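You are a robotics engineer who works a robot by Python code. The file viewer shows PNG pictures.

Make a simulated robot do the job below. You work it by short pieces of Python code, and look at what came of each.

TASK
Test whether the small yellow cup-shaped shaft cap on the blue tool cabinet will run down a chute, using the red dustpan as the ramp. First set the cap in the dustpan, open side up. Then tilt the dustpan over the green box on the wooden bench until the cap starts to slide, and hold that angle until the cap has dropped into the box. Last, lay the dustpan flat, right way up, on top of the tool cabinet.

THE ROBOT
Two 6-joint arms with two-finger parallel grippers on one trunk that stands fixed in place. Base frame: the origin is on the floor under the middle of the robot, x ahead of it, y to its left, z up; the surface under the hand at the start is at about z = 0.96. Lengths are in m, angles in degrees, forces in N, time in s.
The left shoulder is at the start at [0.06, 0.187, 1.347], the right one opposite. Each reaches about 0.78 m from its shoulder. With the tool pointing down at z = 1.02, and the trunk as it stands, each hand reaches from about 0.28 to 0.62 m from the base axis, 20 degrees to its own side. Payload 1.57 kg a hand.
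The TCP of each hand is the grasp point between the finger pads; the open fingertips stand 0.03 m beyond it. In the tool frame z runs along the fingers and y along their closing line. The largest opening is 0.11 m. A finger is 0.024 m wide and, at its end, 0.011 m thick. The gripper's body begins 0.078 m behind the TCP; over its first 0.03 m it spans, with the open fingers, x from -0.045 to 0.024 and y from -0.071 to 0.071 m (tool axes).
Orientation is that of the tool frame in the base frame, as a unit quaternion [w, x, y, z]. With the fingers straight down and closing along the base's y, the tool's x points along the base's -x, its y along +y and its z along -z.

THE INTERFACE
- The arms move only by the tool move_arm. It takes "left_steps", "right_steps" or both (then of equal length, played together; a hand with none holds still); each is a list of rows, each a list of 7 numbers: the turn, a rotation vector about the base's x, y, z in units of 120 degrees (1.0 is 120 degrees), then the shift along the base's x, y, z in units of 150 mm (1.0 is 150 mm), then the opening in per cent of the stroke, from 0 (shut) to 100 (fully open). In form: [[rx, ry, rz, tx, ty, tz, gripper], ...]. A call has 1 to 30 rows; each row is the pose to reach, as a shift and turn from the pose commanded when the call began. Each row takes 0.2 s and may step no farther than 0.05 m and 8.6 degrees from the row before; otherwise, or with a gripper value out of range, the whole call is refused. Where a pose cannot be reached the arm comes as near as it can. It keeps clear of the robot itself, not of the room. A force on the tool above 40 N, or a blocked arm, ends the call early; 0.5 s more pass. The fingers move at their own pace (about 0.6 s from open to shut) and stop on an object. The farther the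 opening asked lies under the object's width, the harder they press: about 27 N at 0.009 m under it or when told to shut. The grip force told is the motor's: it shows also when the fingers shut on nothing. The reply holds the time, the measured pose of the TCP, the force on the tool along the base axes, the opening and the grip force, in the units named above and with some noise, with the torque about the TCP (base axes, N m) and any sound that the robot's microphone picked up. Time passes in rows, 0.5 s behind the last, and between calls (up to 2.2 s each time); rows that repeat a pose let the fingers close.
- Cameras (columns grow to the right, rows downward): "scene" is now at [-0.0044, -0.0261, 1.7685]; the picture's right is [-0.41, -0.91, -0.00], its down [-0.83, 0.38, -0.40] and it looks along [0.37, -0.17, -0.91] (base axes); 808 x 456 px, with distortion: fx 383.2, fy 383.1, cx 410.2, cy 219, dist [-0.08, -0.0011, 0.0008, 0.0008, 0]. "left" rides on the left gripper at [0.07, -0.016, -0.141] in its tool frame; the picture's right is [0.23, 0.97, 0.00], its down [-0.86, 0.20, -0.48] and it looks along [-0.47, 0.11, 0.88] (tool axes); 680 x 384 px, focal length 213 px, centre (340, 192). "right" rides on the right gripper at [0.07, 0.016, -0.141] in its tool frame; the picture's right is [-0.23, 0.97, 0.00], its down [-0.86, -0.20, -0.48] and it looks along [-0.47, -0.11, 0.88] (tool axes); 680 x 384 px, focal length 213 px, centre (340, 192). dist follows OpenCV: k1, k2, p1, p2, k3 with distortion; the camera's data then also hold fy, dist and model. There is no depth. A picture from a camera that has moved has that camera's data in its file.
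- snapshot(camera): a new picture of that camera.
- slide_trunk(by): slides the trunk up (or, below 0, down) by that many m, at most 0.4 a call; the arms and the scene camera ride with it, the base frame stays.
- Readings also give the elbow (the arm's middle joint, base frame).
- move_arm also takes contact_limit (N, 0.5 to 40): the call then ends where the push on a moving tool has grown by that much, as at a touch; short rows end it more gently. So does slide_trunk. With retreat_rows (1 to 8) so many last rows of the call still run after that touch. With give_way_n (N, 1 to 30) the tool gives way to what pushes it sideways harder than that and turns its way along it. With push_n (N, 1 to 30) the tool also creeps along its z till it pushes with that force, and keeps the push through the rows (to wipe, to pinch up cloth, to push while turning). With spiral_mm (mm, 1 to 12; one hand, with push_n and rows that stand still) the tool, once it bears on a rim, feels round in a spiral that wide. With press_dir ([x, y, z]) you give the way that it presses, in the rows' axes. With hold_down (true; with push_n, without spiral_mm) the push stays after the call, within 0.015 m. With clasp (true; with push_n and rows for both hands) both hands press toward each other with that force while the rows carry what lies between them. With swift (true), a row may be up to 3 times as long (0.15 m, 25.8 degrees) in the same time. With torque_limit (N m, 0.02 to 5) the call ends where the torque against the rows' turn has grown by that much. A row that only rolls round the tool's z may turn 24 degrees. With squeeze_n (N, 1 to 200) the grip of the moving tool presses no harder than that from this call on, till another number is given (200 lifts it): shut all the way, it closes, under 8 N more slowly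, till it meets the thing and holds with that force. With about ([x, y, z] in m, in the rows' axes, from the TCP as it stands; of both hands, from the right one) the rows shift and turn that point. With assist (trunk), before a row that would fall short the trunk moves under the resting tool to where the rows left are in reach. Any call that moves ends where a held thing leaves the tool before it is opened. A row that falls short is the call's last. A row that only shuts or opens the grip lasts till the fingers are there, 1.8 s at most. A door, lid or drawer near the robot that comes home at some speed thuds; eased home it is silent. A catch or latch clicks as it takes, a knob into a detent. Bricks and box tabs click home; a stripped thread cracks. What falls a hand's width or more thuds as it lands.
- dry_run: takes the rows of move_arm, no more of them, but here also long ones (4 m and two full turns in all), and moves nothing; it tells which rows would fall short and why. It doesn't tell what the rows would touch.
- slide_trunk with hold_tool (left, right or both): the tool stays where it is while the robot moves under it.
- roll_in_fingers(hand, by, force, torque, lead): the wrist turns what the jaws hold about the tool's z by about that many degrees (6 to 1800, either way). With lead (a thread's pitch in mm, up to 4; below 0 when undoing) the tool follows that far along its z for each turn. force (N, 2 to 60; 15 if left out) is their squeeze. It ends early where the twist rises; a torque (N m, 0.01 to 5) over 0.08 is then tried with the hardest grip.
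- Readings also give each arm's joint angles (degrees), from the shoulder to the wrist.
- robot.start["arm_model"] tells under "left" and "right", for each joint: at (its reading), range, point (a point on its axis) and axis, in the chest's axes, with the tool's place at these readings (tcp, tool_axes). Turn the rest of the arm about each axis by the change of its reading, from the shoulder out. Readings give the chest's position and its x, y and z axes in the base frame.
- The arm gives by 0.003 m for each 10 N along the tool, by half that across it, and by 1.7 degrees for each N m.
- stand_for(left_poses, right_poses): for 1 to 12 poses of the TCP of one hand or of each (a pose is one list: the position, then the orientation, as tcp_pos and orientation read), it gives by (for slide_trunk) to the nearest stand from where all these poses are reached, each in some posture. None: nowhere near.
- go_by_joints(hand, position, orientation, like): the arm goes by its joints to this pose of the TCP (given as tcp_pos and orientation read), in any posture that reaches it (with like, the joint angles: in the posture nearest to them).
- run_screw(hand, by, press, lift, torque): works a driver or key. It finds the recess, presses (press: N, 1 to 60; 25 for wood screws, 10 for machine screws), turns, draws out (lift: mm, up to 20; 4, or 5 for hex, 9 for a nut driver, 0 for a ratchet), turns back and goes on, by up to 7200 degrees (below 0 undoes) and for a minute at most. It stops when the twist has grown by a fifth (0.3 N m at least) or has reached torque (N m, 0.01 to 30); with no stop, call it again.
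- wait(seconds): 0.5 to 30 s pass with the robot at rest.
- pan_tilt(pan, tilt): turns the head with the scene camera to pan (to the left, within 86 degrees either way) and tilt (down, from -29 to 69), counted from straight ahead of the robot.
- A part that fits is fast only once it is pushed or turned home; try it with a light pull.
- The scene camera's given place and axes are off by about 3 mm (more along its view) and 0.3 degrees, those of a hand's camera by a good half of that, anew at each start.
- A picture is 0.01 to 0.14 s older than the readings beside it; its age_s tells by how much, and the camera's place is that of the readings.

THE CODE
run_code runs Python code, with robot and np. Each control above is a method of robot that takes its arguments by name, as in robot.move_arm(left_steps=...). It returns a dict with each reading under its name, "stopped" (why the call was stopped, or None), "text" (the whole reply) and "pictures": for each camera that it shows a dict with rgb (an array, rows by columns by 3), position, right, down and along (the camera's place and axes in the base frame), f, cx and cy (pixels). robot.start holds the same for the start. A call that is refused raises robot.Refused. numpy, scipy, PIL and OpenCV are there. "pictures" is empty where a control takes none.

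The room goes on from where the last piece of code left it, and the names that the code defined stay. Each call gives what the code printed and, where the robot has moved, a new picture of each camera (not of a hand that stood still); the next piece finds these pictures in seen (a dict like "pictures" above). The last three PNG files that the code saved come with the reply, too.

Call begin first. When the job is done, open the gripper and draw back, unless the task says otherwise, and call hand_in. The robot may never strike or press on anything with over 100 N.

Request:
begin()

```text
The code runs in /workdir/runs/start0.
clock: 0.0
left_tcp_pos: [0.4054, -0.0307, 1.2002]
left_orientation: [0.0, 0.0, 1.0, 0.001]
left_wrist_force: [0.0, -0.3, -0.5]
left_wrist_torque: [0.01, -0.01, -0.04]
left_gripper_width: 0.1099
left_grip_force: 0.0
left_joint angles: [-32.2, 33.5, 0.0, 93.0, 0.0, 53.5, 32.2]
left_elbow: [0.2189, 0.0894, 1.5677]
right_tcp_pos: [0.315, -0.3459, 1.3231]
right_orientation: [-0.001, -0.001, 1.0, 0.001]
right_wrist_force: [-0.2, 0.3, -0.5]
right_wrist_torque: [-0.06, 0.0, 0.02]
right_gripper_width: 0.11
right_grip_force: 0.0
right_joint angles: [31.7, 4.1, 0.0, 107.8, 0.0, 68.1, -31.7]
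right_elbow: [0.1084, -0.217, 1.6311]
trunk travel left (down, up): [-0.875, 0.115]
chest position: [0.0003, -0.0013, 1.347]
chest axes: [[1.0, 0.0, -0.0008], [0.0, 1.0, 0.001], [0.0008, -0.001, 1.0]]
head pan, tilt: [-24.2, 66.1]
at 0 s; pictures: scene, right, left
```

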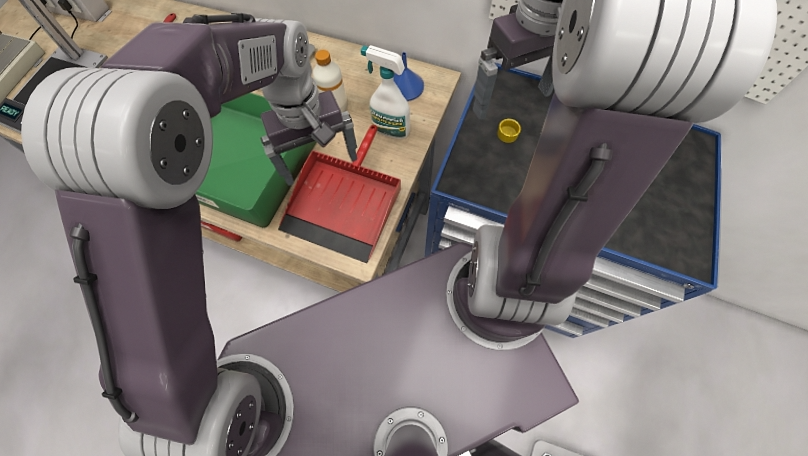

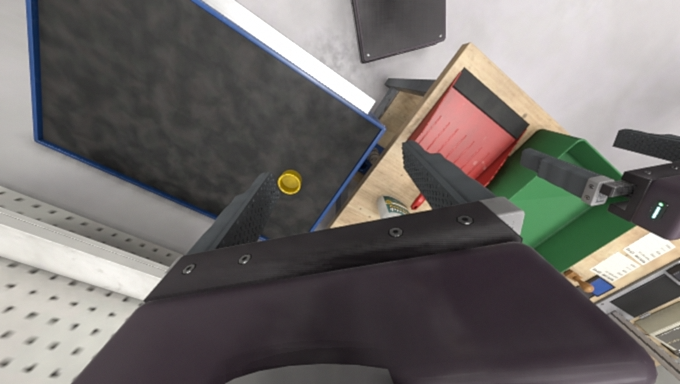

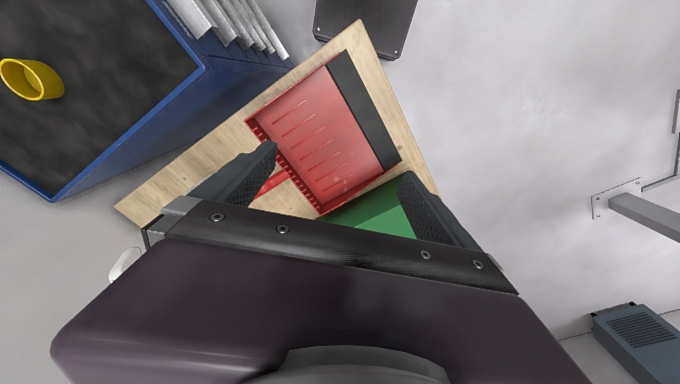

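```python
import numpy as np, cv2, json
from PIL import Image
from scipy.spatial.transform import Rotation as R
S=robot.start
print(S.keys())
for k,v in S['pictures'].items():
    print(k,{a:(b if a!='rgb' else b.shape) for a,b in v.items()})
print(S['arm_model'])
def save(p,name,scale=2,crop=None):
    im=p['rgb'] if isinstance(p,dict) else p
    if crop: im=im[crop[1]:crop[3],crop[0]:crop[2]]
    im=cv2.resize(np.ascontiguousarray(im),None,fx=scale,fy=scale,interpolation=cv2.INTER_CUBIC)
    Image.fromarray(im).save(name)
P0=S['pictures']
save(P0['scene'],'a.png',2);save(P0['left'],'b.png',2);save(P0['right'],'c.png',2)
```

```text
dict_keys(['stopped', 'text', 'clock', 'left_tcp_pos', 'left_orientation', 'left_wrist_force', 'left_wrist_torque', 'left_gripper_width', 'left_grip_force', 'left_joint angles', 'left_elbow', 'right_tcp_pos', 'right_orientation', 'right_wrist_force', 'right_wrist_torque', 'right_gripper_width', 'right_grip_force', 'right_joint angles', 'right_elbow', 'trunk travel left (down, up)', 'chest position', 'chest axes', 'head pan, tilt', 'pictures', 'arm_model'])
scene {'position': array([-0.0044, -0.0261,  1.7685]), 'right': array([-4.103e-01, -9.120e-01, -6.000e-04]), 'down': array([-0.8339,  0.3754, -0.4045]), 'along': array([ 0.3691, -0.1655, -0.9145]), 'f': 383.2, 'cx': 410.2, 'cy': 219.0, 'fy': 383.1, 'dist': array([-0.08  , -0.0011,  0.0008,  0.0008,  0.    ]), 'model': 'radial', 'age_s': 0.052, 'rgb': (456, 808, 3)}
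right {'position': array([ 0.2485, -0.3295,  1.4642]), 'right': array([2.277e-01, 9.737e-01, 8.000e-04]), 'down': array([ 0.8556, -0.2006,  0.4771]), 'along': array([ 0.4647, -0.108 , -0.8789]), 'f': 212.8, 'cx': 340.0, 'cy': 192.0, 'age_s': 0.035, 'rgb': (384, 680, 3)}
left {'position': array([ 0.3354, -0.0482,  1.3424]), 'right': array([-0.2262,  0.9741,  0.0011]), 'down': array([0.8561, 0.1983, 0.4773]), 'along': array([ 0.4647,  0.1089, -0.8787]), 'f': 212.8, 'cx': 340.0, 'cy': 192.0, 'age_s': 0.048, 'rgb': (384, 680, 3)}
{'left': {'at': [-32.17, 33.54, 0.0, 93.0, 0.0, 53.46, 32.16], 'range': [[-129.0, 129.0], [-18.0, 155.0], [0.0, 0.0], [2.0, 147.0], [-164.0, 164.0], [-55.0, 115.0], [-172.0, 172.0]], 'point': [[0.0589, 0.1886, -0.0998], [0.0589, 0.1887, 0.0002], [0.0989, 0.1636, 0.0717], [0.2158, 0.0901, 0.2201], [0.2874, 0.0451, 0.1992], [0.4037, -0.0282, 0.0976], [0.4037, -0.0282, 0.0276]], 'axis': [[-0.0008, 0.001, 1.0], [0.5325, 0.8464, -0.0004], [0.0, 0.0, 0.0], [0.5325, 0.8464, -0.0004], [-0.6806, 0.4285, 0.5943], [0.5325, 0.8464, -0.0004], [-0.0009, 0.0011, 1.0]], 'slides': [False, False, False, False, False, False, False], 'tcp': [0.4039, -0.0284, -0.1454], 'tool_axes': [[-1.0, 0.0002, -0.0009], [0.0002, 1.0, -0.0011], [0.0009, -0.0011, -1.0]]}, 'right': {'at': [31.66, 4.12, 0.0, 107.77, -0.01, 68.1, -31.67], 'range': [[-129.0, 129.0], [-18.0, 155.0], [0.0, 0.0], [2.0, 147.0], [-164.0, 164.0], [-55.0, 115.0], [-172.0, 172.0]], 'point': [[0.0589, -0.1861, -0.0994], [0.0589, -0.186, 0.0006], [0.064, -0.1892, 0.0861], [0.1044, -0.214, 0.2832], [0.1786, -0.2597, 0.2843], [0.3136, -0.343, 0.2208], [0.3136, -0.343, 0.1508]], 'axis': [[0.0008, -0.001, -1.0], [0.5249, 0.8512, -0.0004], [0.0, 0.0, 0.0], [0.5249, 0.8512, -0.0004], [0.7901, -0.4874, -0.3718], [0.5248,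 0.8512, -0.0005], [0.0009, -0.0011, -1.0]], 'slides': [False, False, False, False, False, False, False], 'tcp': [0.3138, -0.3432, -0.0222], 'tool_axes': [[-1.0, -0.0002, -0.0009], [-0.0002, 1.0, -0.0011], [0.0009, -0.0011, -1.0]]}}
at 0 s; pictures: a.png, b.png, c.png
```

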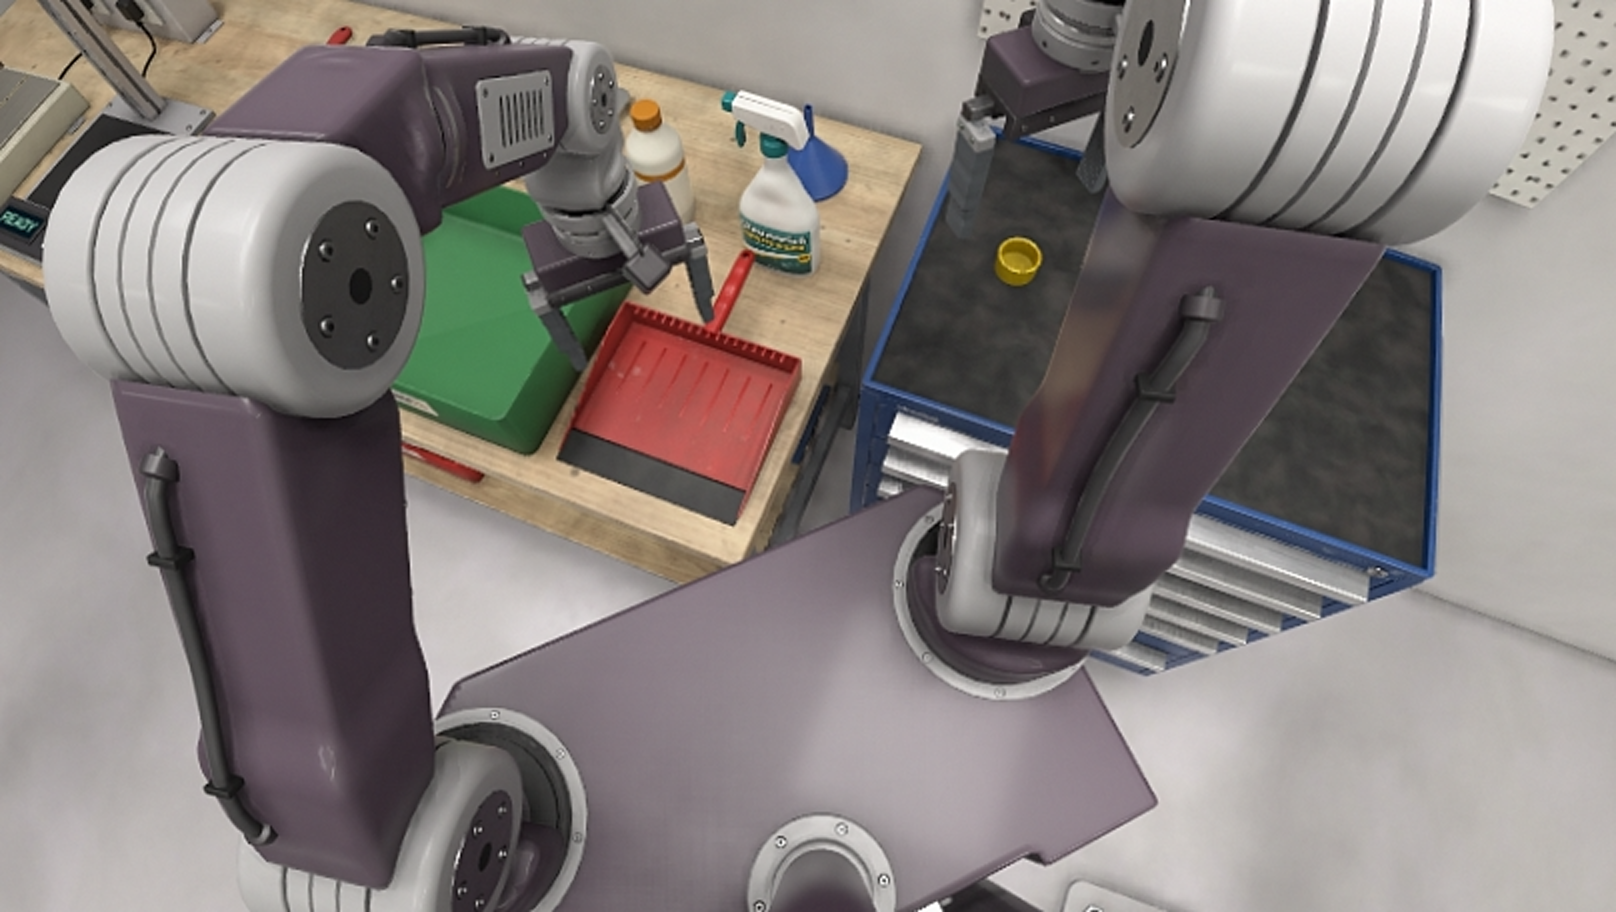

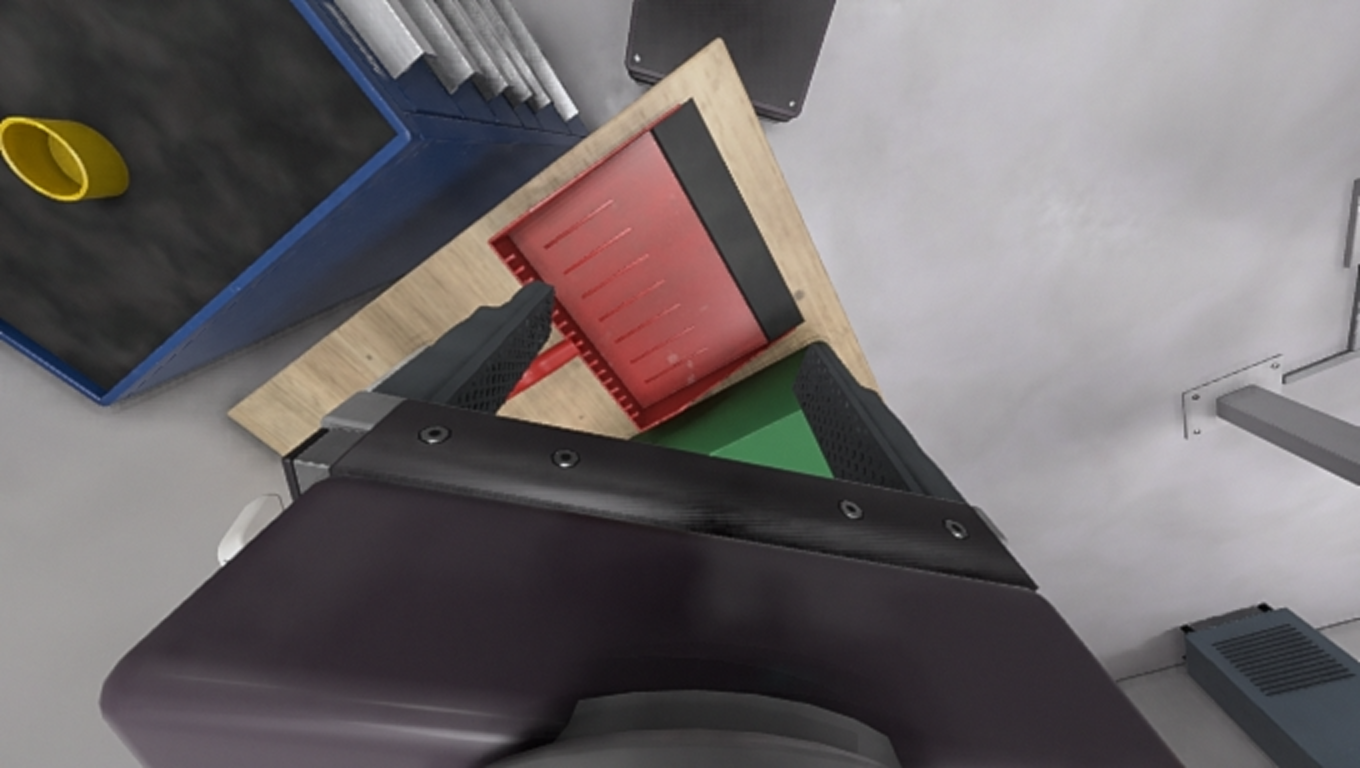

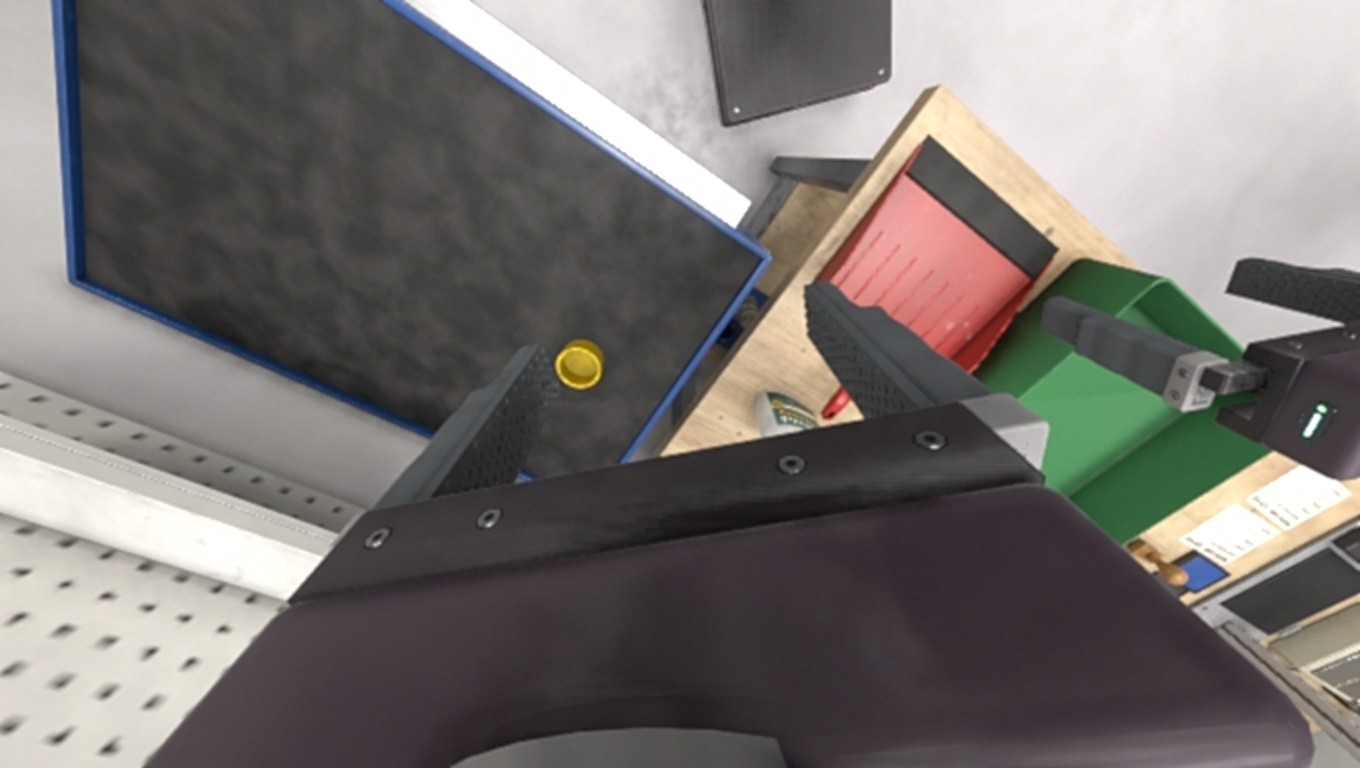

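```python
def ray(p,u,v):
    f=p['f'];fy=p.get('fy',f)
    if 'dist' in p:
        K=np.array([[f,0,p['cx']],[0,fy,p['cy']],[0,0,1.]])
        x,y=cv2.undistortPoints(np.array([[[u,v]]],float),K,np.array(p['dist'],float))[0,0]
    else: x=(u-p['cx'])/f;y=(v-p['cy'])/fy
    d=np.array(p['right'])*x+np.array(p['down'])*y+np.array(p['along'])
    return np.array(p['position']),d/np.linalg.norm(d)
def proj(p,X):
    X=np.atleast_2d(X)-np.array(p['position'])
    c=np.stack([X@np.array(p['right']),X@np.array(p['down']),X@np.array(p['along'])],1)
    f=p['f'];fy=p.get('fy',f)
    K=np.array([[f,0,p['cx']],[0,fy,p['cy']],[0,0,1.]])
    uv,_=cv2.projectPoints(c,np.zeros(3),np.zeros(3),K,np.array(p.get('dist',np.zeros(5)),float))
    return uv[:,0]
def tri(obs,s=1):
    A=np.zeros((3,3));b=np.zeros(3)
    for p,u,v in obs:
        o,d=ray(p,(u+.5)/s-.5,(v+.5)/s-.5);M=np.eye(3)-np.outer(d,d);A+=M;b+=M@o
    X=np.linalg.solve(A,b)
    e=[np.round(proj(p,X)[0]-np.array([(u+.5)/s-.5,(v+.5)/s-.5]),1).tolist() for p,u,v in obs]
    return np.round(X,4),e
def onz(p,u,v,z,s=1):
    o,d=ray(p,(u+.5)/s-.5,(v+.5)/s-.5);return np.round(o+d*(z-o[2])/d[2],4)
s,l,r=P0['scene'],P0['left'],P0['right']
for n,o in dict(cap=[(s,1018,257),(r,578,367),(l,45,158)],
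 cabc=[(s,864,381),(r,770,257),(l,410,135)],
 cabfar=[(s,1441,268),(r,70,283)],
 bench=[(s,742,563),(r,938,86),(l,720,38)],
 benchfar=[(s,921,146),(l,228,412)],
 lipR=[(s,735,521),(l,692,98),(r,929,136)],
 lipL=[(s,558,457),(l,803,320),(r,1057,250)],
 backR=[(s,801,360),(l,489,241)],backL=[(s,627,302),(l,641,430)],
 tip=[(s,747,254),(r,828,413)],
 boxc=[(s,505,420),(r,1165,279)]).items(): print(n,*tri(o,2))
```

```text
cap [ 0.4453 -0.5056  0.982 ] [[1.1, -2.3], [0.6, -1.7], [2.6, 0.4]]
cabc [ 0.3714 -0.2521  0.9614] [[0.4, -1.3], [-0.1, -1.4], [1.4, 1.0]]
cabfar [ 0.2128 -1.0817  0.9456] [[1.2, -1.5], [2.3, -1.2]]
bench [ 0.2459 -0.0346  0.8871] [[-0.6, -0.8], [-0.3, -1.9], [-0.2, 1.1]]
benchfar [ 0.7252 -0.5186  0.9044] [[-0.2, -0.6], [0.2, -0.8]]
lipR [ 0.2933 -0.0469  0.8972] [[-0.2, -0.8], [0.1, 1.1], [-0.2, -1.6]]
lipL [0.466  0.1255 0.8881] [[-0.0, -1.0], [0.6, 0.9], [-0.7, -1.4]]
backR [ 0.4427 -0.201   0.9339] [[0.6, -1.1], [1.6, -0.7]]
backL [ 0.6753 -0.0255  0.8531] [[-0.4, -0.3], [-0.2, -0.4]]
tip [ 0.6174 -0.1964  0.941 ] [[-0.3, -0.7], [-0.2, -0.7]]
boxc [0.4772 0.1501 1.005 ] [[-1.5, -2.5], [-1.3, -2.8]]
at 0 s; pictures: none, as the robot has not moved
```

```python
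ST={'last':S}
def q2R(q): return R.from_quat([q[1],q[2],q[3],q[0]])
def R2q(r):
    x,y,z,w=r.as_quat();return [float(w),float(x),float(y),float(z)]
def down(yaw=0): return R.from_euler('z',yaw,degrees=True)*q2R([0,0,1,0])
def pose(h): 
    L=ST['last'];return np.array(L[h+'_tcp_pos'],float),q2R(L[h+'_orientation'])
GR={'left':100,'right':100}
def upd(res):
    if 'left_tcp_pos' in res: ST['last']=res
    return res
def show(res,h):
    print('t',res['clock'],'stopped',res['stopped'],'|',h,res[h+'_tcp_pos'],res[h+'_orientation'],'F',res[h+'_wrist_force'],'T',res[h+'_wrist_torque'],'w',res[h+'_gripper_width'],'gf',res[h+'_grip_force'],'J',res[h+'_joint angles'],'elb',res[h+'_elbow'])
    for ln in res['text'].split('\n'):
        if any(k in ln.lower() for k in ['sound','short','heard','stop','thud','click']): print('   >>',ln)
def mkrows(h,pos=None,rot=None,g=None,step=0.025,astep=5,n=None,smooth=True):
    p0,r0=pose(h)
    dp=np.zeros(3) if pos is None else np.array(pos,float)-p0
    rv=np.zeros(3) if rot is None else np.degrees((rot*r0.inv()).as_rotvec())
    k=1.5 if smooth else 1
    if n is None: n=int(max(1,np.ceil(k*np.linalg.norm(dp)/step),np.ceil(k*np.linalg.norm(rv)/astep)))
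    n=min(n,30)
    g=GR[h] if g is None else g
    rows=[]
    for i in range(1,n+1):
        t=i/n
        if smooth: t=t*t*(3-2*t)
        rows.append([*(rv*t/120),*(dp*t/0.15),g])
    return [[float(x) for x in r_] for r_ in rows]
def move(h,pos=None,rot=None,g=None,step=0.035,astep=6,n=None,smooth=True,quiet=False,**kw):
    rows=mkrows(h,pos,rot,g,step,astep,n,smooth)
    res=upd(robot.move_arm(**{h+'_steps':rows},**kw))
    if g is not None: GR[h]=g
    if not quiet: show(res,h)
    return res
def dry(h,pos=None,rot=None,n=10):
    res=robot.dry_run(**{h+'_steps':mkrows(h,pos,rot,n=n,smooth=False)});print(res['text']);return res
def snap(c):
    res=robot.snapshot(camera=c);return res['pictures'][c]
dry('left',[0.45,0.25,1.33],down(0))
dry('left',[0.55,0.3,1.33],down(45))
```

```text
every row is in reach
left hand would fall short: row 10 (row 10: the arm is stretched; short by 0.015 m and 2.0 degrees; the last pose is in reach with the trunk moved by 0.05 m; with assist the robot looks for a place from which the rows are in reach)
at 0 s; pictures: scene
```

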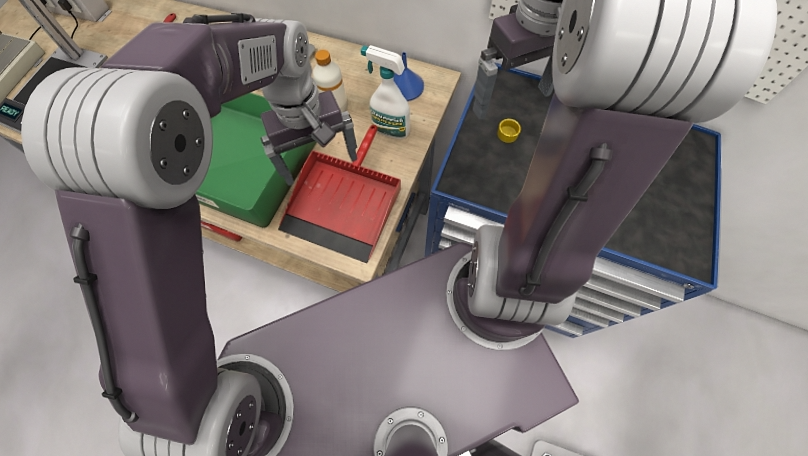

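```python
def ori(yaw,pitch):  # pitch>0: fingers lean forward (toward the yaw direction)
    return R.from_euler('z',yaw,degrees=True)*R.from_euler('y',-pitch,degrees=True)*q2R([0,0,1,0])
print(ori(0,20).apply([0,0,1]))
dry('left',[0.42,0.36,1.28],ori(-25,25))
res=move('left',[0.42,0.36,1.28],ori(-25,25))
res=upd(robot.pan_tilt(pan=-10,tilt=55))
```

```text
[ 0.34202014  0.         -0.93969262]
every row is in reach
t 4.8 stopped None | left [0.4195, 0.3607, 1.2815] [0.208, 0.212, 0.954, -0.049] F [-1.2, 0.8, 0.3] T [0.02, 0.0, 0.0] w 0.1099 gf 0.1 J [39.2, 16.9, 0.0, 105.9, 29.6, 50.1, -82.1] elb [0.15, 0.2609, 1.6113]
at 6 s; pictures: scene, left
```

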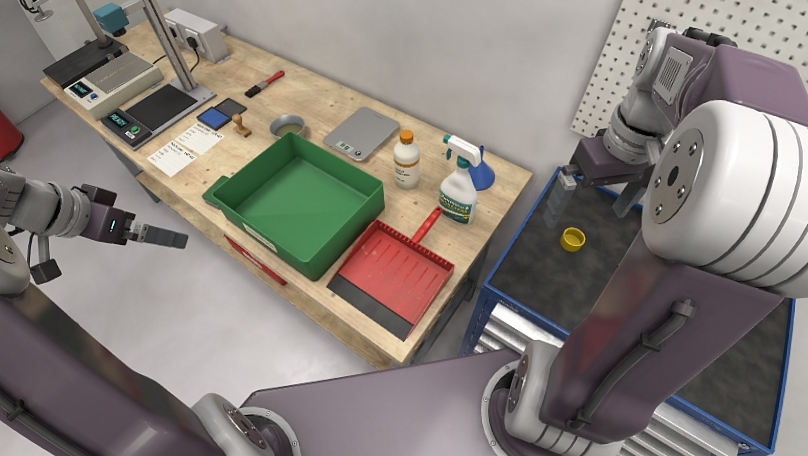

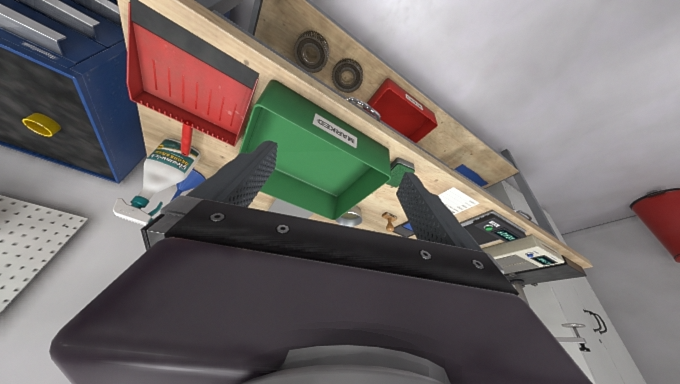

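```python
P1=dict(seen)
save(P1['scene'],'a.png',4,(190,110,530,360));save(P1['left'],'b.png',4,(100,0,440,240))
for k in P1: print(k,{a:b for a,b in P1[k].items() if a!='rgb'})
```

```text
scene {'position': array([ 0.012 , -0.0122,  1.7813]), 'right': array([-1.737e-01, -9.848e-01,  2.000e-04]), 'down': array([-0.8066,  0.1421, -0.5737]), 'along': array([ 0.5649, -0.0999, -0.8191]), 'f': 383.2, 'cx': 410.2, 'cy': 219.0, 'fy': 383.1, 'dist': array([-0.08  , -0.0011,  0.0008,  0.0008,  0.    ]), 'model': 'radial', 'age_s': 0.027}
right {'position': array([ 0.2467, -0.3282,  1.4667]), 'right': array([0.2265, 0.974 , 0.0014]), 'down': array([ 0.8559, -0.1998,  0.4771]), 'along': array([ 0.4649, -0.1067, -0.8789]), 'f': 212.8, 'cx': 340.0, 'cy': 192.0, 'age_s': 0.043}
left {'position': array([0.3012, 0.3973, 1.3802]), 'right': array([ 0.2264,  0.9688, -0.1009]), 'down': array([ 0.6083, -0.0597,  0.7915]), 'along': array([ 0.7608, -0.2406, -0.6028]), 'f': 212.8, 'cx': 340.0, 'cy': 192.0, 'age_s': 0.023}
at 6 s; pictures: a.png, b.png
```

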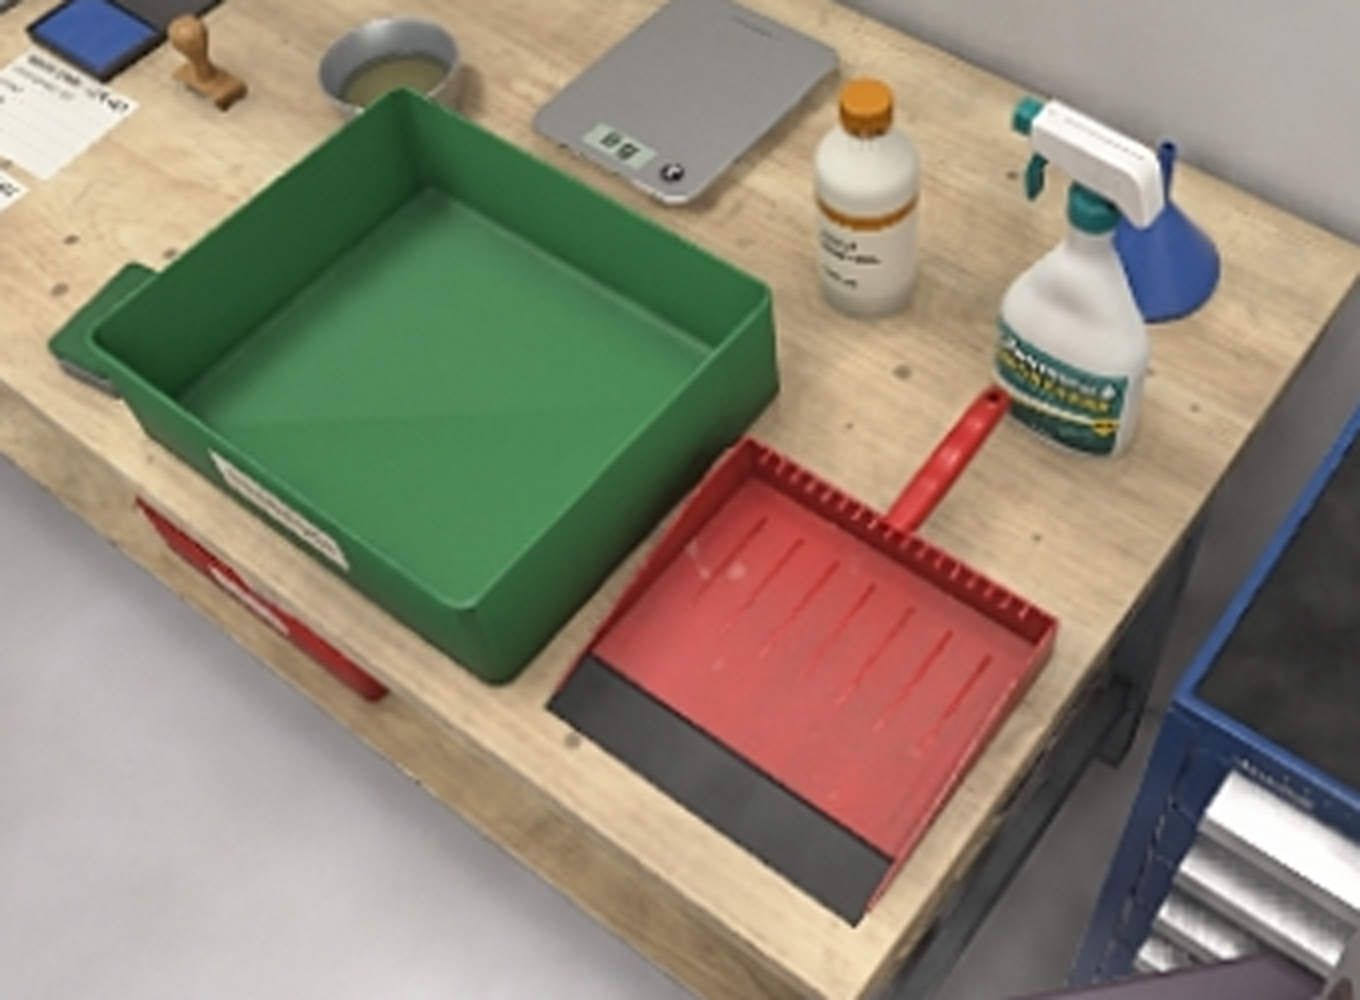

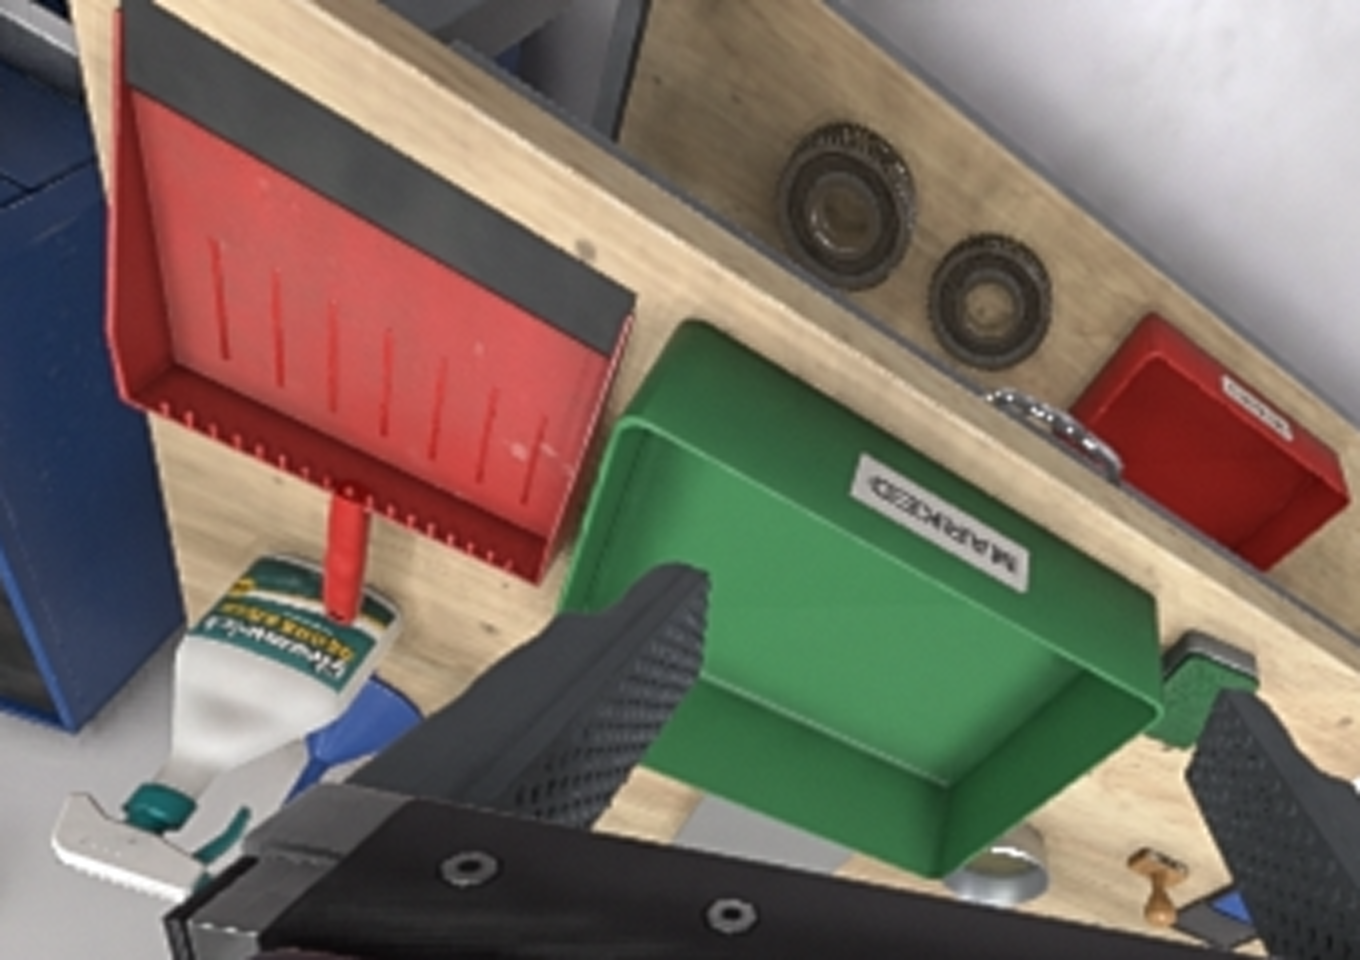

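```python
def cp(p,crop,sc): return lambda u,v:(p,(u+.5)/sc-.5+crop[0],(v+.5)/sc-.5+crop[1])
s=cp(P1['scene'],(190,110),4);l=cp(P1['left'],(100,0),4)
for n,o in dict(boxA=[s(460,606),l(622,422)],boxAbot=[s(497,684),l(695,320)],boxB=[s(92,337),l(1162,715)],boxC=[s(402,90),l(937,877)],
 boxCbot=[s(432,190),l(950,785)],
 lipL=[s(548,708),l(636,296)],blkL=[s(590,652),l(606,357)],blkR=[s(893,858),l(128,86)],
 backL=[s(750,440),l(538,583)],backR=[s(1056,622),l(126,402)],hroot=[s(900,528),l(349,497)],htip=[s(997,390),l(340,622)],
 sprayneck=[s(1092,205),l(160,808)],spraytopback=[s(1160,165),l(55,850)],spraynozzle=[s(1022,112),l(205,885)],
 knot=[s(572,740),l(585,249)],knot2=[s(902,372),l(490,630)]).items(): print(n,*tri(o))
print('boxD',onz(*s(768,285),0.99))
print('bottle',onz(*s(866,290),0.89),'spray',onz(*s(1068,420),0.89))
```

```text
boxA [0.4702 0.1517 1.0167] [[0.0, -1.7], [-0.4, -2.2]]
boxAbot [0.4745 0.1531 0.9061] [[0.1, -1.3], [-0.2, -1.6]]
boxB [0.7118 0.3919 1.0175] [[-0.6, -1.0], [-0.4, -1.2]]
boxC [0.9206 0.1913 1.0069] [[-0.1, -0.2], [-0.1, -0.2]]
boxCbot [0.9157 0.1925 0.9081] [[-0.3, -0.7], [-0.2, -0.6]]
lipL [0.4572 0.1227 0.8994] [[0.2, -1.8], [-0.3, -2.3]]
blkL [0.483  0.0927 0.9118] [[0.1, -0.9], [-0.2, -1.1]]
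blkR [ 0.3196 -0.0734  0.9084] [[0.2, -1.2], [-0.6, -1.9]]
backL [ 0.6066 -0.0271  0.9441] [[-0.1, -1.1], [-0.3, -1.1]]
backR [ 0.4377 -0.196   0.9473] [[-0.0, -1.9], [-0.8, -2.1]]
hroot [ 0.5228 -0.1139  0.9422] [[-0.1, -1.3], [-0.4, -1.3]]
htip [ 0.6088 -0.1956  0.9572] [[-0.1, -1.0], [-0.3, -0.9]]
sprayneck [ 0.6192 -0.2459  1.1159] [[-0.2, -1.0], [-0.4, -1.0]]
spraytopback [ 0.6048 -0.2779  1.157 ] [[-0.1, -0.7], [-0.2, -0.7]]
spraynozzle [ 0.6532 -0.2087  1.1597] [[0.2, 0.7], [0.2, 0.6]]
knot [0.4302 0.1088 0.9023] [[0.2, -1.4], [-0.3, -1.8]]
knot2 [ 0.6765 -0.1437  0.9017] [[-0.1, -0.9], [-0.2, -0.8]]
boxD [ 0.6957 -0.0543  0.99  ]
bottle [ 0.764  -0.1325  0.89  ] spray [ 0.6187 -0.2546  0.89  ]
at 6 s; pictures: none, as the robot has not moved
```

```python
U=np.array([1,1,0])/2**.5;D=np.array([1,-1,0])/2**.5;Z=np.array([0,0,1.])
def ud(u,d,z): return U*u+D*d+Z*z
def toud(p): p=np.array(p);return np.round([p@U,p@D,p[2]],4)
dry('right',[0.445,-0.506,1.10],down(-45))
dry('right',[0.445,-0.506,0.985],down(-45))
res=move('right',[0.445,-0.506,1.10],down(-45))
```

```text
every row is in reach
every row is in reach
t 9.9 stopped None | right [0.4439, -0.5079, 1.0998] [0.001, 0.384, 0.923, -0.002] F [0.2, 0.5, -0.2] T [-0.04, 0.01, 0.0] w 0.11 gf 0.0 J [39.8, 62.1, 0.0, 60.7, -0.2, 57.1, 5.5] elb [0.2641, -0.3601, 1.4517]
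at 10 s; pictures: scene, right
```

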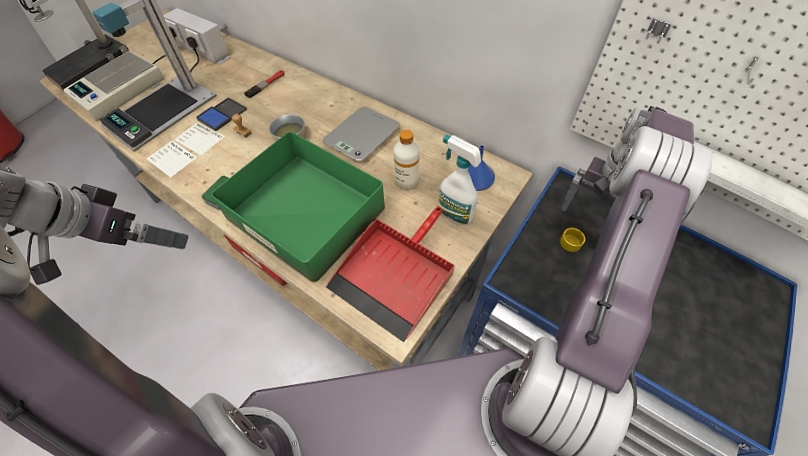

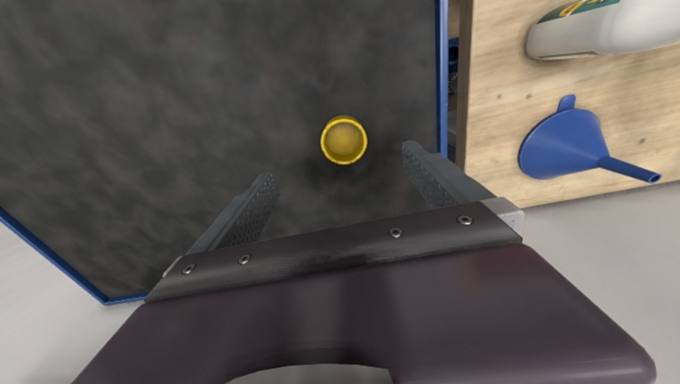

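```python
P2=dict(seen)
def tile(lst,name):
    ims=[]
    for p,c,sc in lst:
        im=p['rgb'][c[1]:c[3],c[0]:c[2]]
        ims.append(cv2.resize(np.ascontiguousarray(im),None,fx=sc,fy=sc,interpolation=cv2.INTER_CUBIC))
    H=max(i.shape[0] for i in ims)
    Image.fromarray(np.hstack([np.pad(i,((0,H-i.shape[0]),(0,0),(0,0))) for i in ims])).save(name)
def circ(c,r,n=24): 
    a=np.linspace(0,2*np.pi,n,endpoint=False);return np.array(c)+r*np.stack([np.cos(a),np.sin(a),0*a],1)
def yellow(p):
    h=cv2.cvtColor(np.ascontiguousarray(p['rgb']),cv2.COLOR_RGB2HSV)
    m=((h[...,0]>19)&(h[...,0]<35)&(h[...,1]>140)&(h[...,2]>60)).astype(np.uint8)
    return m
def capblob(p,near=None):
    m=cv2.morphologyEx(yellow(p),cv2.MORPH_CLOSE,np.ones((3,3),np.uint8))
    cs,_=cv2.findContours(m,cv2.RETR_EXTERNAL,cv2.CHAIN_APPROX_NONE)
    cs=[c for c in cs if cv2.contourArea(cv2.convexHull(c))>60]
    if not cs: return None
    if near is None: c=max(cs,key=lambda c:cv2.contourArea(cv2.convexHull(c)))
    else: c=min(cs,key=lambda c:np.linalg.norm(c[:,0].mean(0)-near))
    return cv2.convexHull(c)[:,0].astype(float)
from scipy.optimize import least_squares
dirs=np.stack([np.cos(np.linspace(0,2*np.pi,16,endpoint=False)),np.sin(np.linspace(0,2*np.pi,16,endpoint=False))],1)
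views=[P0['left'],P0['right'],P1['left'],P2['right'],P1['scene']]
hulls=[capblob(p,proj(p,[0.445,-0.506,0.975])[0]) for p in views]
def f(x):
    pts=np.vstack([circ([x[0],x[1],x[2]],x[4],48),circ([x[0],x[1],x[3]],x[4],48)])
    return np.concatenate([(proj(p,pts)@dirs.T).max(0)-(h@dirs.T).max(0)-0.3 for p,h in zip(views,hulls)])
o=least_squares(f,[0.445,-0.506,0.96,0.985,0.022]);print(o.x,np.round(o.fun.reshape(len(views),-1),1))
tile([(P2['right'],(304,100,384,180),8),(P0['left'],(0,40,80,120),8)],'a.png')
```

```text
[ 0.44614486 -0.50495829  0.96096961  0.98697134  0.02827596] [[ 0.5  0.2  1.1  1.2  0.4 -0.6 -0.3 -0.8  2.6  0.4 -0.6 -0.3  0.4  0.1
  -0.1 -0.6]
 [ 1.  -1.1 -1.1 -1.9 -1.7 -2.2 -2.1 -1.8 -1.2 -1.3  0.5  1.1  1.6  1.3
   1.3  1.4]
 [ 2.   2.1  2.   0.4 -0.4 -0.8 -1.  -1.  -0.1 -0.6 -0.8 -0.3 -0.3 -1.4
  -0.6  0.7]
 [-2.1 -1.8 -1.  -1.   0.2  0.3  0.8  0.9  1.3  0.8  1.5  1.   1.2 -0.1
  -0.9 -2.4]
 [-0.  -1.2 -2.1 -3.1 -3.  -3.5 -3.  -1.5  0.3  1.   1.1  2.2  2.8  3.7
   2.2  0.9]]
at 10 s; pictures: a.png
```

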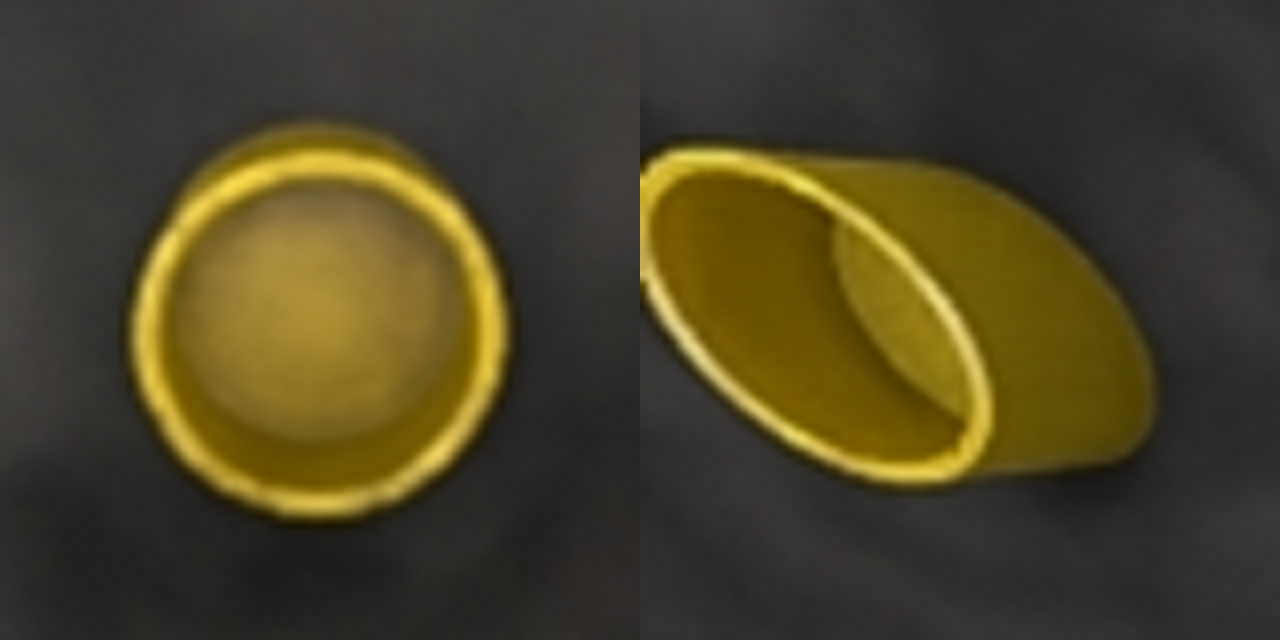

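```python
res=move('right',[0.4465,-0.505,1.035],down(-45),g=85,step=0.02)
p=res['pictures']['right'] if 'right' in res['pictures'] else snap('right')
P3=p
views2=[P2['right'],P3,P0['right']]
hulls2=[capblob(p,proj(p,[0.445,-0.506,0.975])[0]) for p in views2]
def f(x):
    pts=np.vstack([circ([x[0],x[1],x[2]],x[4],48),circ([x[0],x[1],x[3]],x[4],48)])
    return np.concatenate([(proj(p,pts)@dirs.T).max(0)-(h@dirs.T).max(0)-0.3 for p,h in zip(views2,hulls2)])
o=least_squares(f,[0.445,-0.506,0.96,0.985,0.022]);print(o.x,np.round(o.fun.reshape(len(views2),-1),1))
print(res['text'])
```

```text
t 11.5 stopped None | right [0.4472, -0.5054, 1.0349] [-0.003, 0.384, 0.924, 0.002] F [0.1, 0.5, 0.2] T [0.02, 0.02, -0.04] w 0.0938 gf 0.1 J [39.4, 71.4, 0.0, 56.5, 0.3, 52.4, 5.6] elb [0.2765, -0.3657, 1.4058]
[ 0.46479877 -0.47301428  1.02793947  0.99803879  0.02295826] [[ 30.6  25.5  17.2   5.5  -5.7 -17.2 -26.1 -31.5 -30.9 -25.1 -15.9  -5.
    7.4  17.3  25.2  30.6]
 [-28.3 -24.  -14.    0.9   6.2  15.1  23.   27.4  26.6  23.9  17.8   8.7
   -1.7 -12.6 -24.9 -29.1]
 [ 11.2  12.8  13.9  11.9   8.5   2.7  -3.5  -9.8 -14.8 -18.7 -17.  -14.8
  -10.4  -5.2   0.9   6.8]]
clock: 11.5
left_tcp_pos: [0.4198, 0.3614, 1.2821]
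left_orientation: [0.208, 0.212, 0.954, -0.049]
left_wrist_force: [0.1, -0.9, -0.3]
left_wrist_torque: [0.0, -0.01, -0.02]
left_gripper_width: 0.1099
left_grip_force: 0.0
left_joint angles: [39.2, 16.8, 0.0, 106.0, 29.6, 50.1, -82.1]
left_elbow: [0.15, 0.2609, 1.6113]
right_tcp_pos: [0.4472, -0.5054, 1.0349]
right_orientation: [-0.003, 0.384, 0.924, 0.002]
right_wrist_force: [0.1, 0.5, 0.2]
right_wrist_torque: [0.02, 0.02, -0.04]
right_gripper_width: 0.0938
right_grip_force: 0.1
right_joint angles: [39.4, 71.4, 0.0, 56.5, 0.3, 52.4, 5.6]
right_elbow: [0.2765, -0.3657, 1.4058]
right joints allow a turn about the tool's z of: [160.0, -170.0]
trunk travel left (down, up): [-0.875, 0.115]
chest position: [0.0019, -0.0008, 1.3464]
chest axes: [[1.0, 0.0, -0.0013], [0.0, 1.0, 0.0003], [0.0013, -0.0003, 1.0]]
head pan, tilt: [-10.0, 55.0]
at 11 s; pictures: scene, right
```

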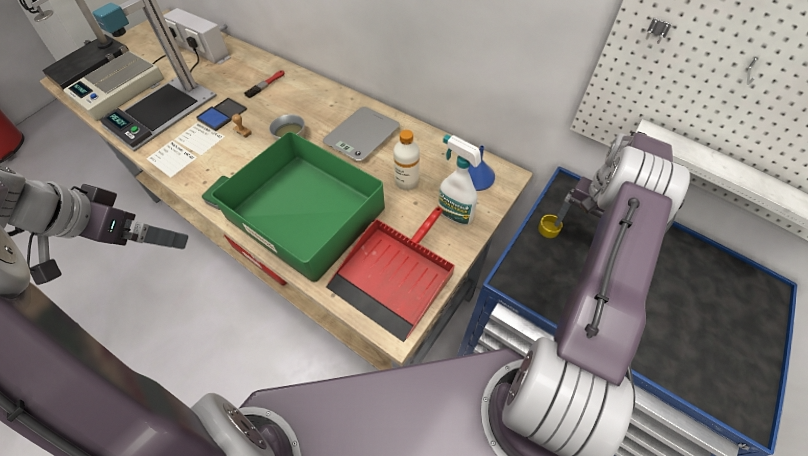

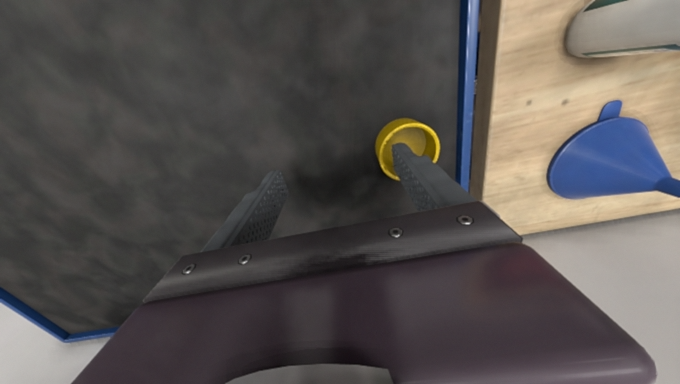

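```python
def fitcap(views,x0,fix=None):
    hulls=[capblob(p,proj(p,[x0[0],x0[1],x0[2]+0.015])[0]) for p in views]
    def f(x):
        if fix is not None: x=[x[0],x[1],*fix]
        pts=np.vstack([circ([x[0],x[1],x[2]],x[4],48),circ([x[0],x[1],x[3]],x[4],48)])
        return np.concatenate([(proj(p,pts)@dirs.T).max(0)-(h@dirs.T).max(0)-0.3 for p,h in zip(views,hulls)])
    o=least_squares(f,x0 if fix is None else x0[:2],loss='soft_l1');return np.round(o.x,4),np.round(np.abs(o.fun).reshape(len(views),-1).mean(1),1)
fx=[0.96,0.99,0.0285]
print('before',fitcap([P2['right']],[0.445,-0.505,0.96],fx),fitcap([P2['scene']],[0.445,-0.505,0.96],fx))
print('now',fitcap([seen['right']],[0.49,-0.46,0.96],fx),fitcap([seen['scene']],[0.49,-0.46,0.96],fx))
for i in range(2):
    res=upd(robot.wait(seconds=1.5));show(res,'right')
    a=snap('right');b=snap('scene')
    print(fitcap([a],[0.49,-0.46,0.96],fx),fitcap([b],[0.49,-0.46,0.96],fx))
tile([(a,(330,90,490,210),5),(b,(510,180,610,270),6)],'a.png')
```

```text
before (array([ 0.4478, -0.5039]), array([0.6])) (array([ 0.437 , -0.5002]), array([0.4]))
now (array([ 0.4981, -0.463 ]), array([1.3])) (array([ 0.4868, -0.4589]), array([0.5]))
t 13.0 stopped None | right [0.4471, -0.5054, 1.0346] [-0.002, 0.384, 0.924, 0.003] F [-0.4, -0.3, 0.5] T [-0.01, 0.03, 0.0] w 0.0938 gf 0.0 J [39.4, 71.3, 0.0, 56.6, 0.3, 52.3, 5.5] elb [0.2765, -0.3657, 1.4058]
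(array([ 0.498, -0.463]), array([1.4])) (array([ 0.4868, -0.459 ]), array([0.5]))
t 14.5 stopped None | right [0.4471, -0.5054, 1.0346] [-0.002, 0.384, 0.924, 0.003] F [-0.4, -0.5, 0.2] T [-0.02, 0.01, 0.01] w 0.0938 gf 0.0 J [39.4, 71.3, 0.0, 56.6, 0.3, 52.3, 5.5] elb [0.2765, -0.3657, 1.4058]
(array([ 0.498, -0.463]), array([1.4])) (array([ 0.4868, -0.459 ]), array([0.5]))
at 14 s; pictures: scene, a.png
```

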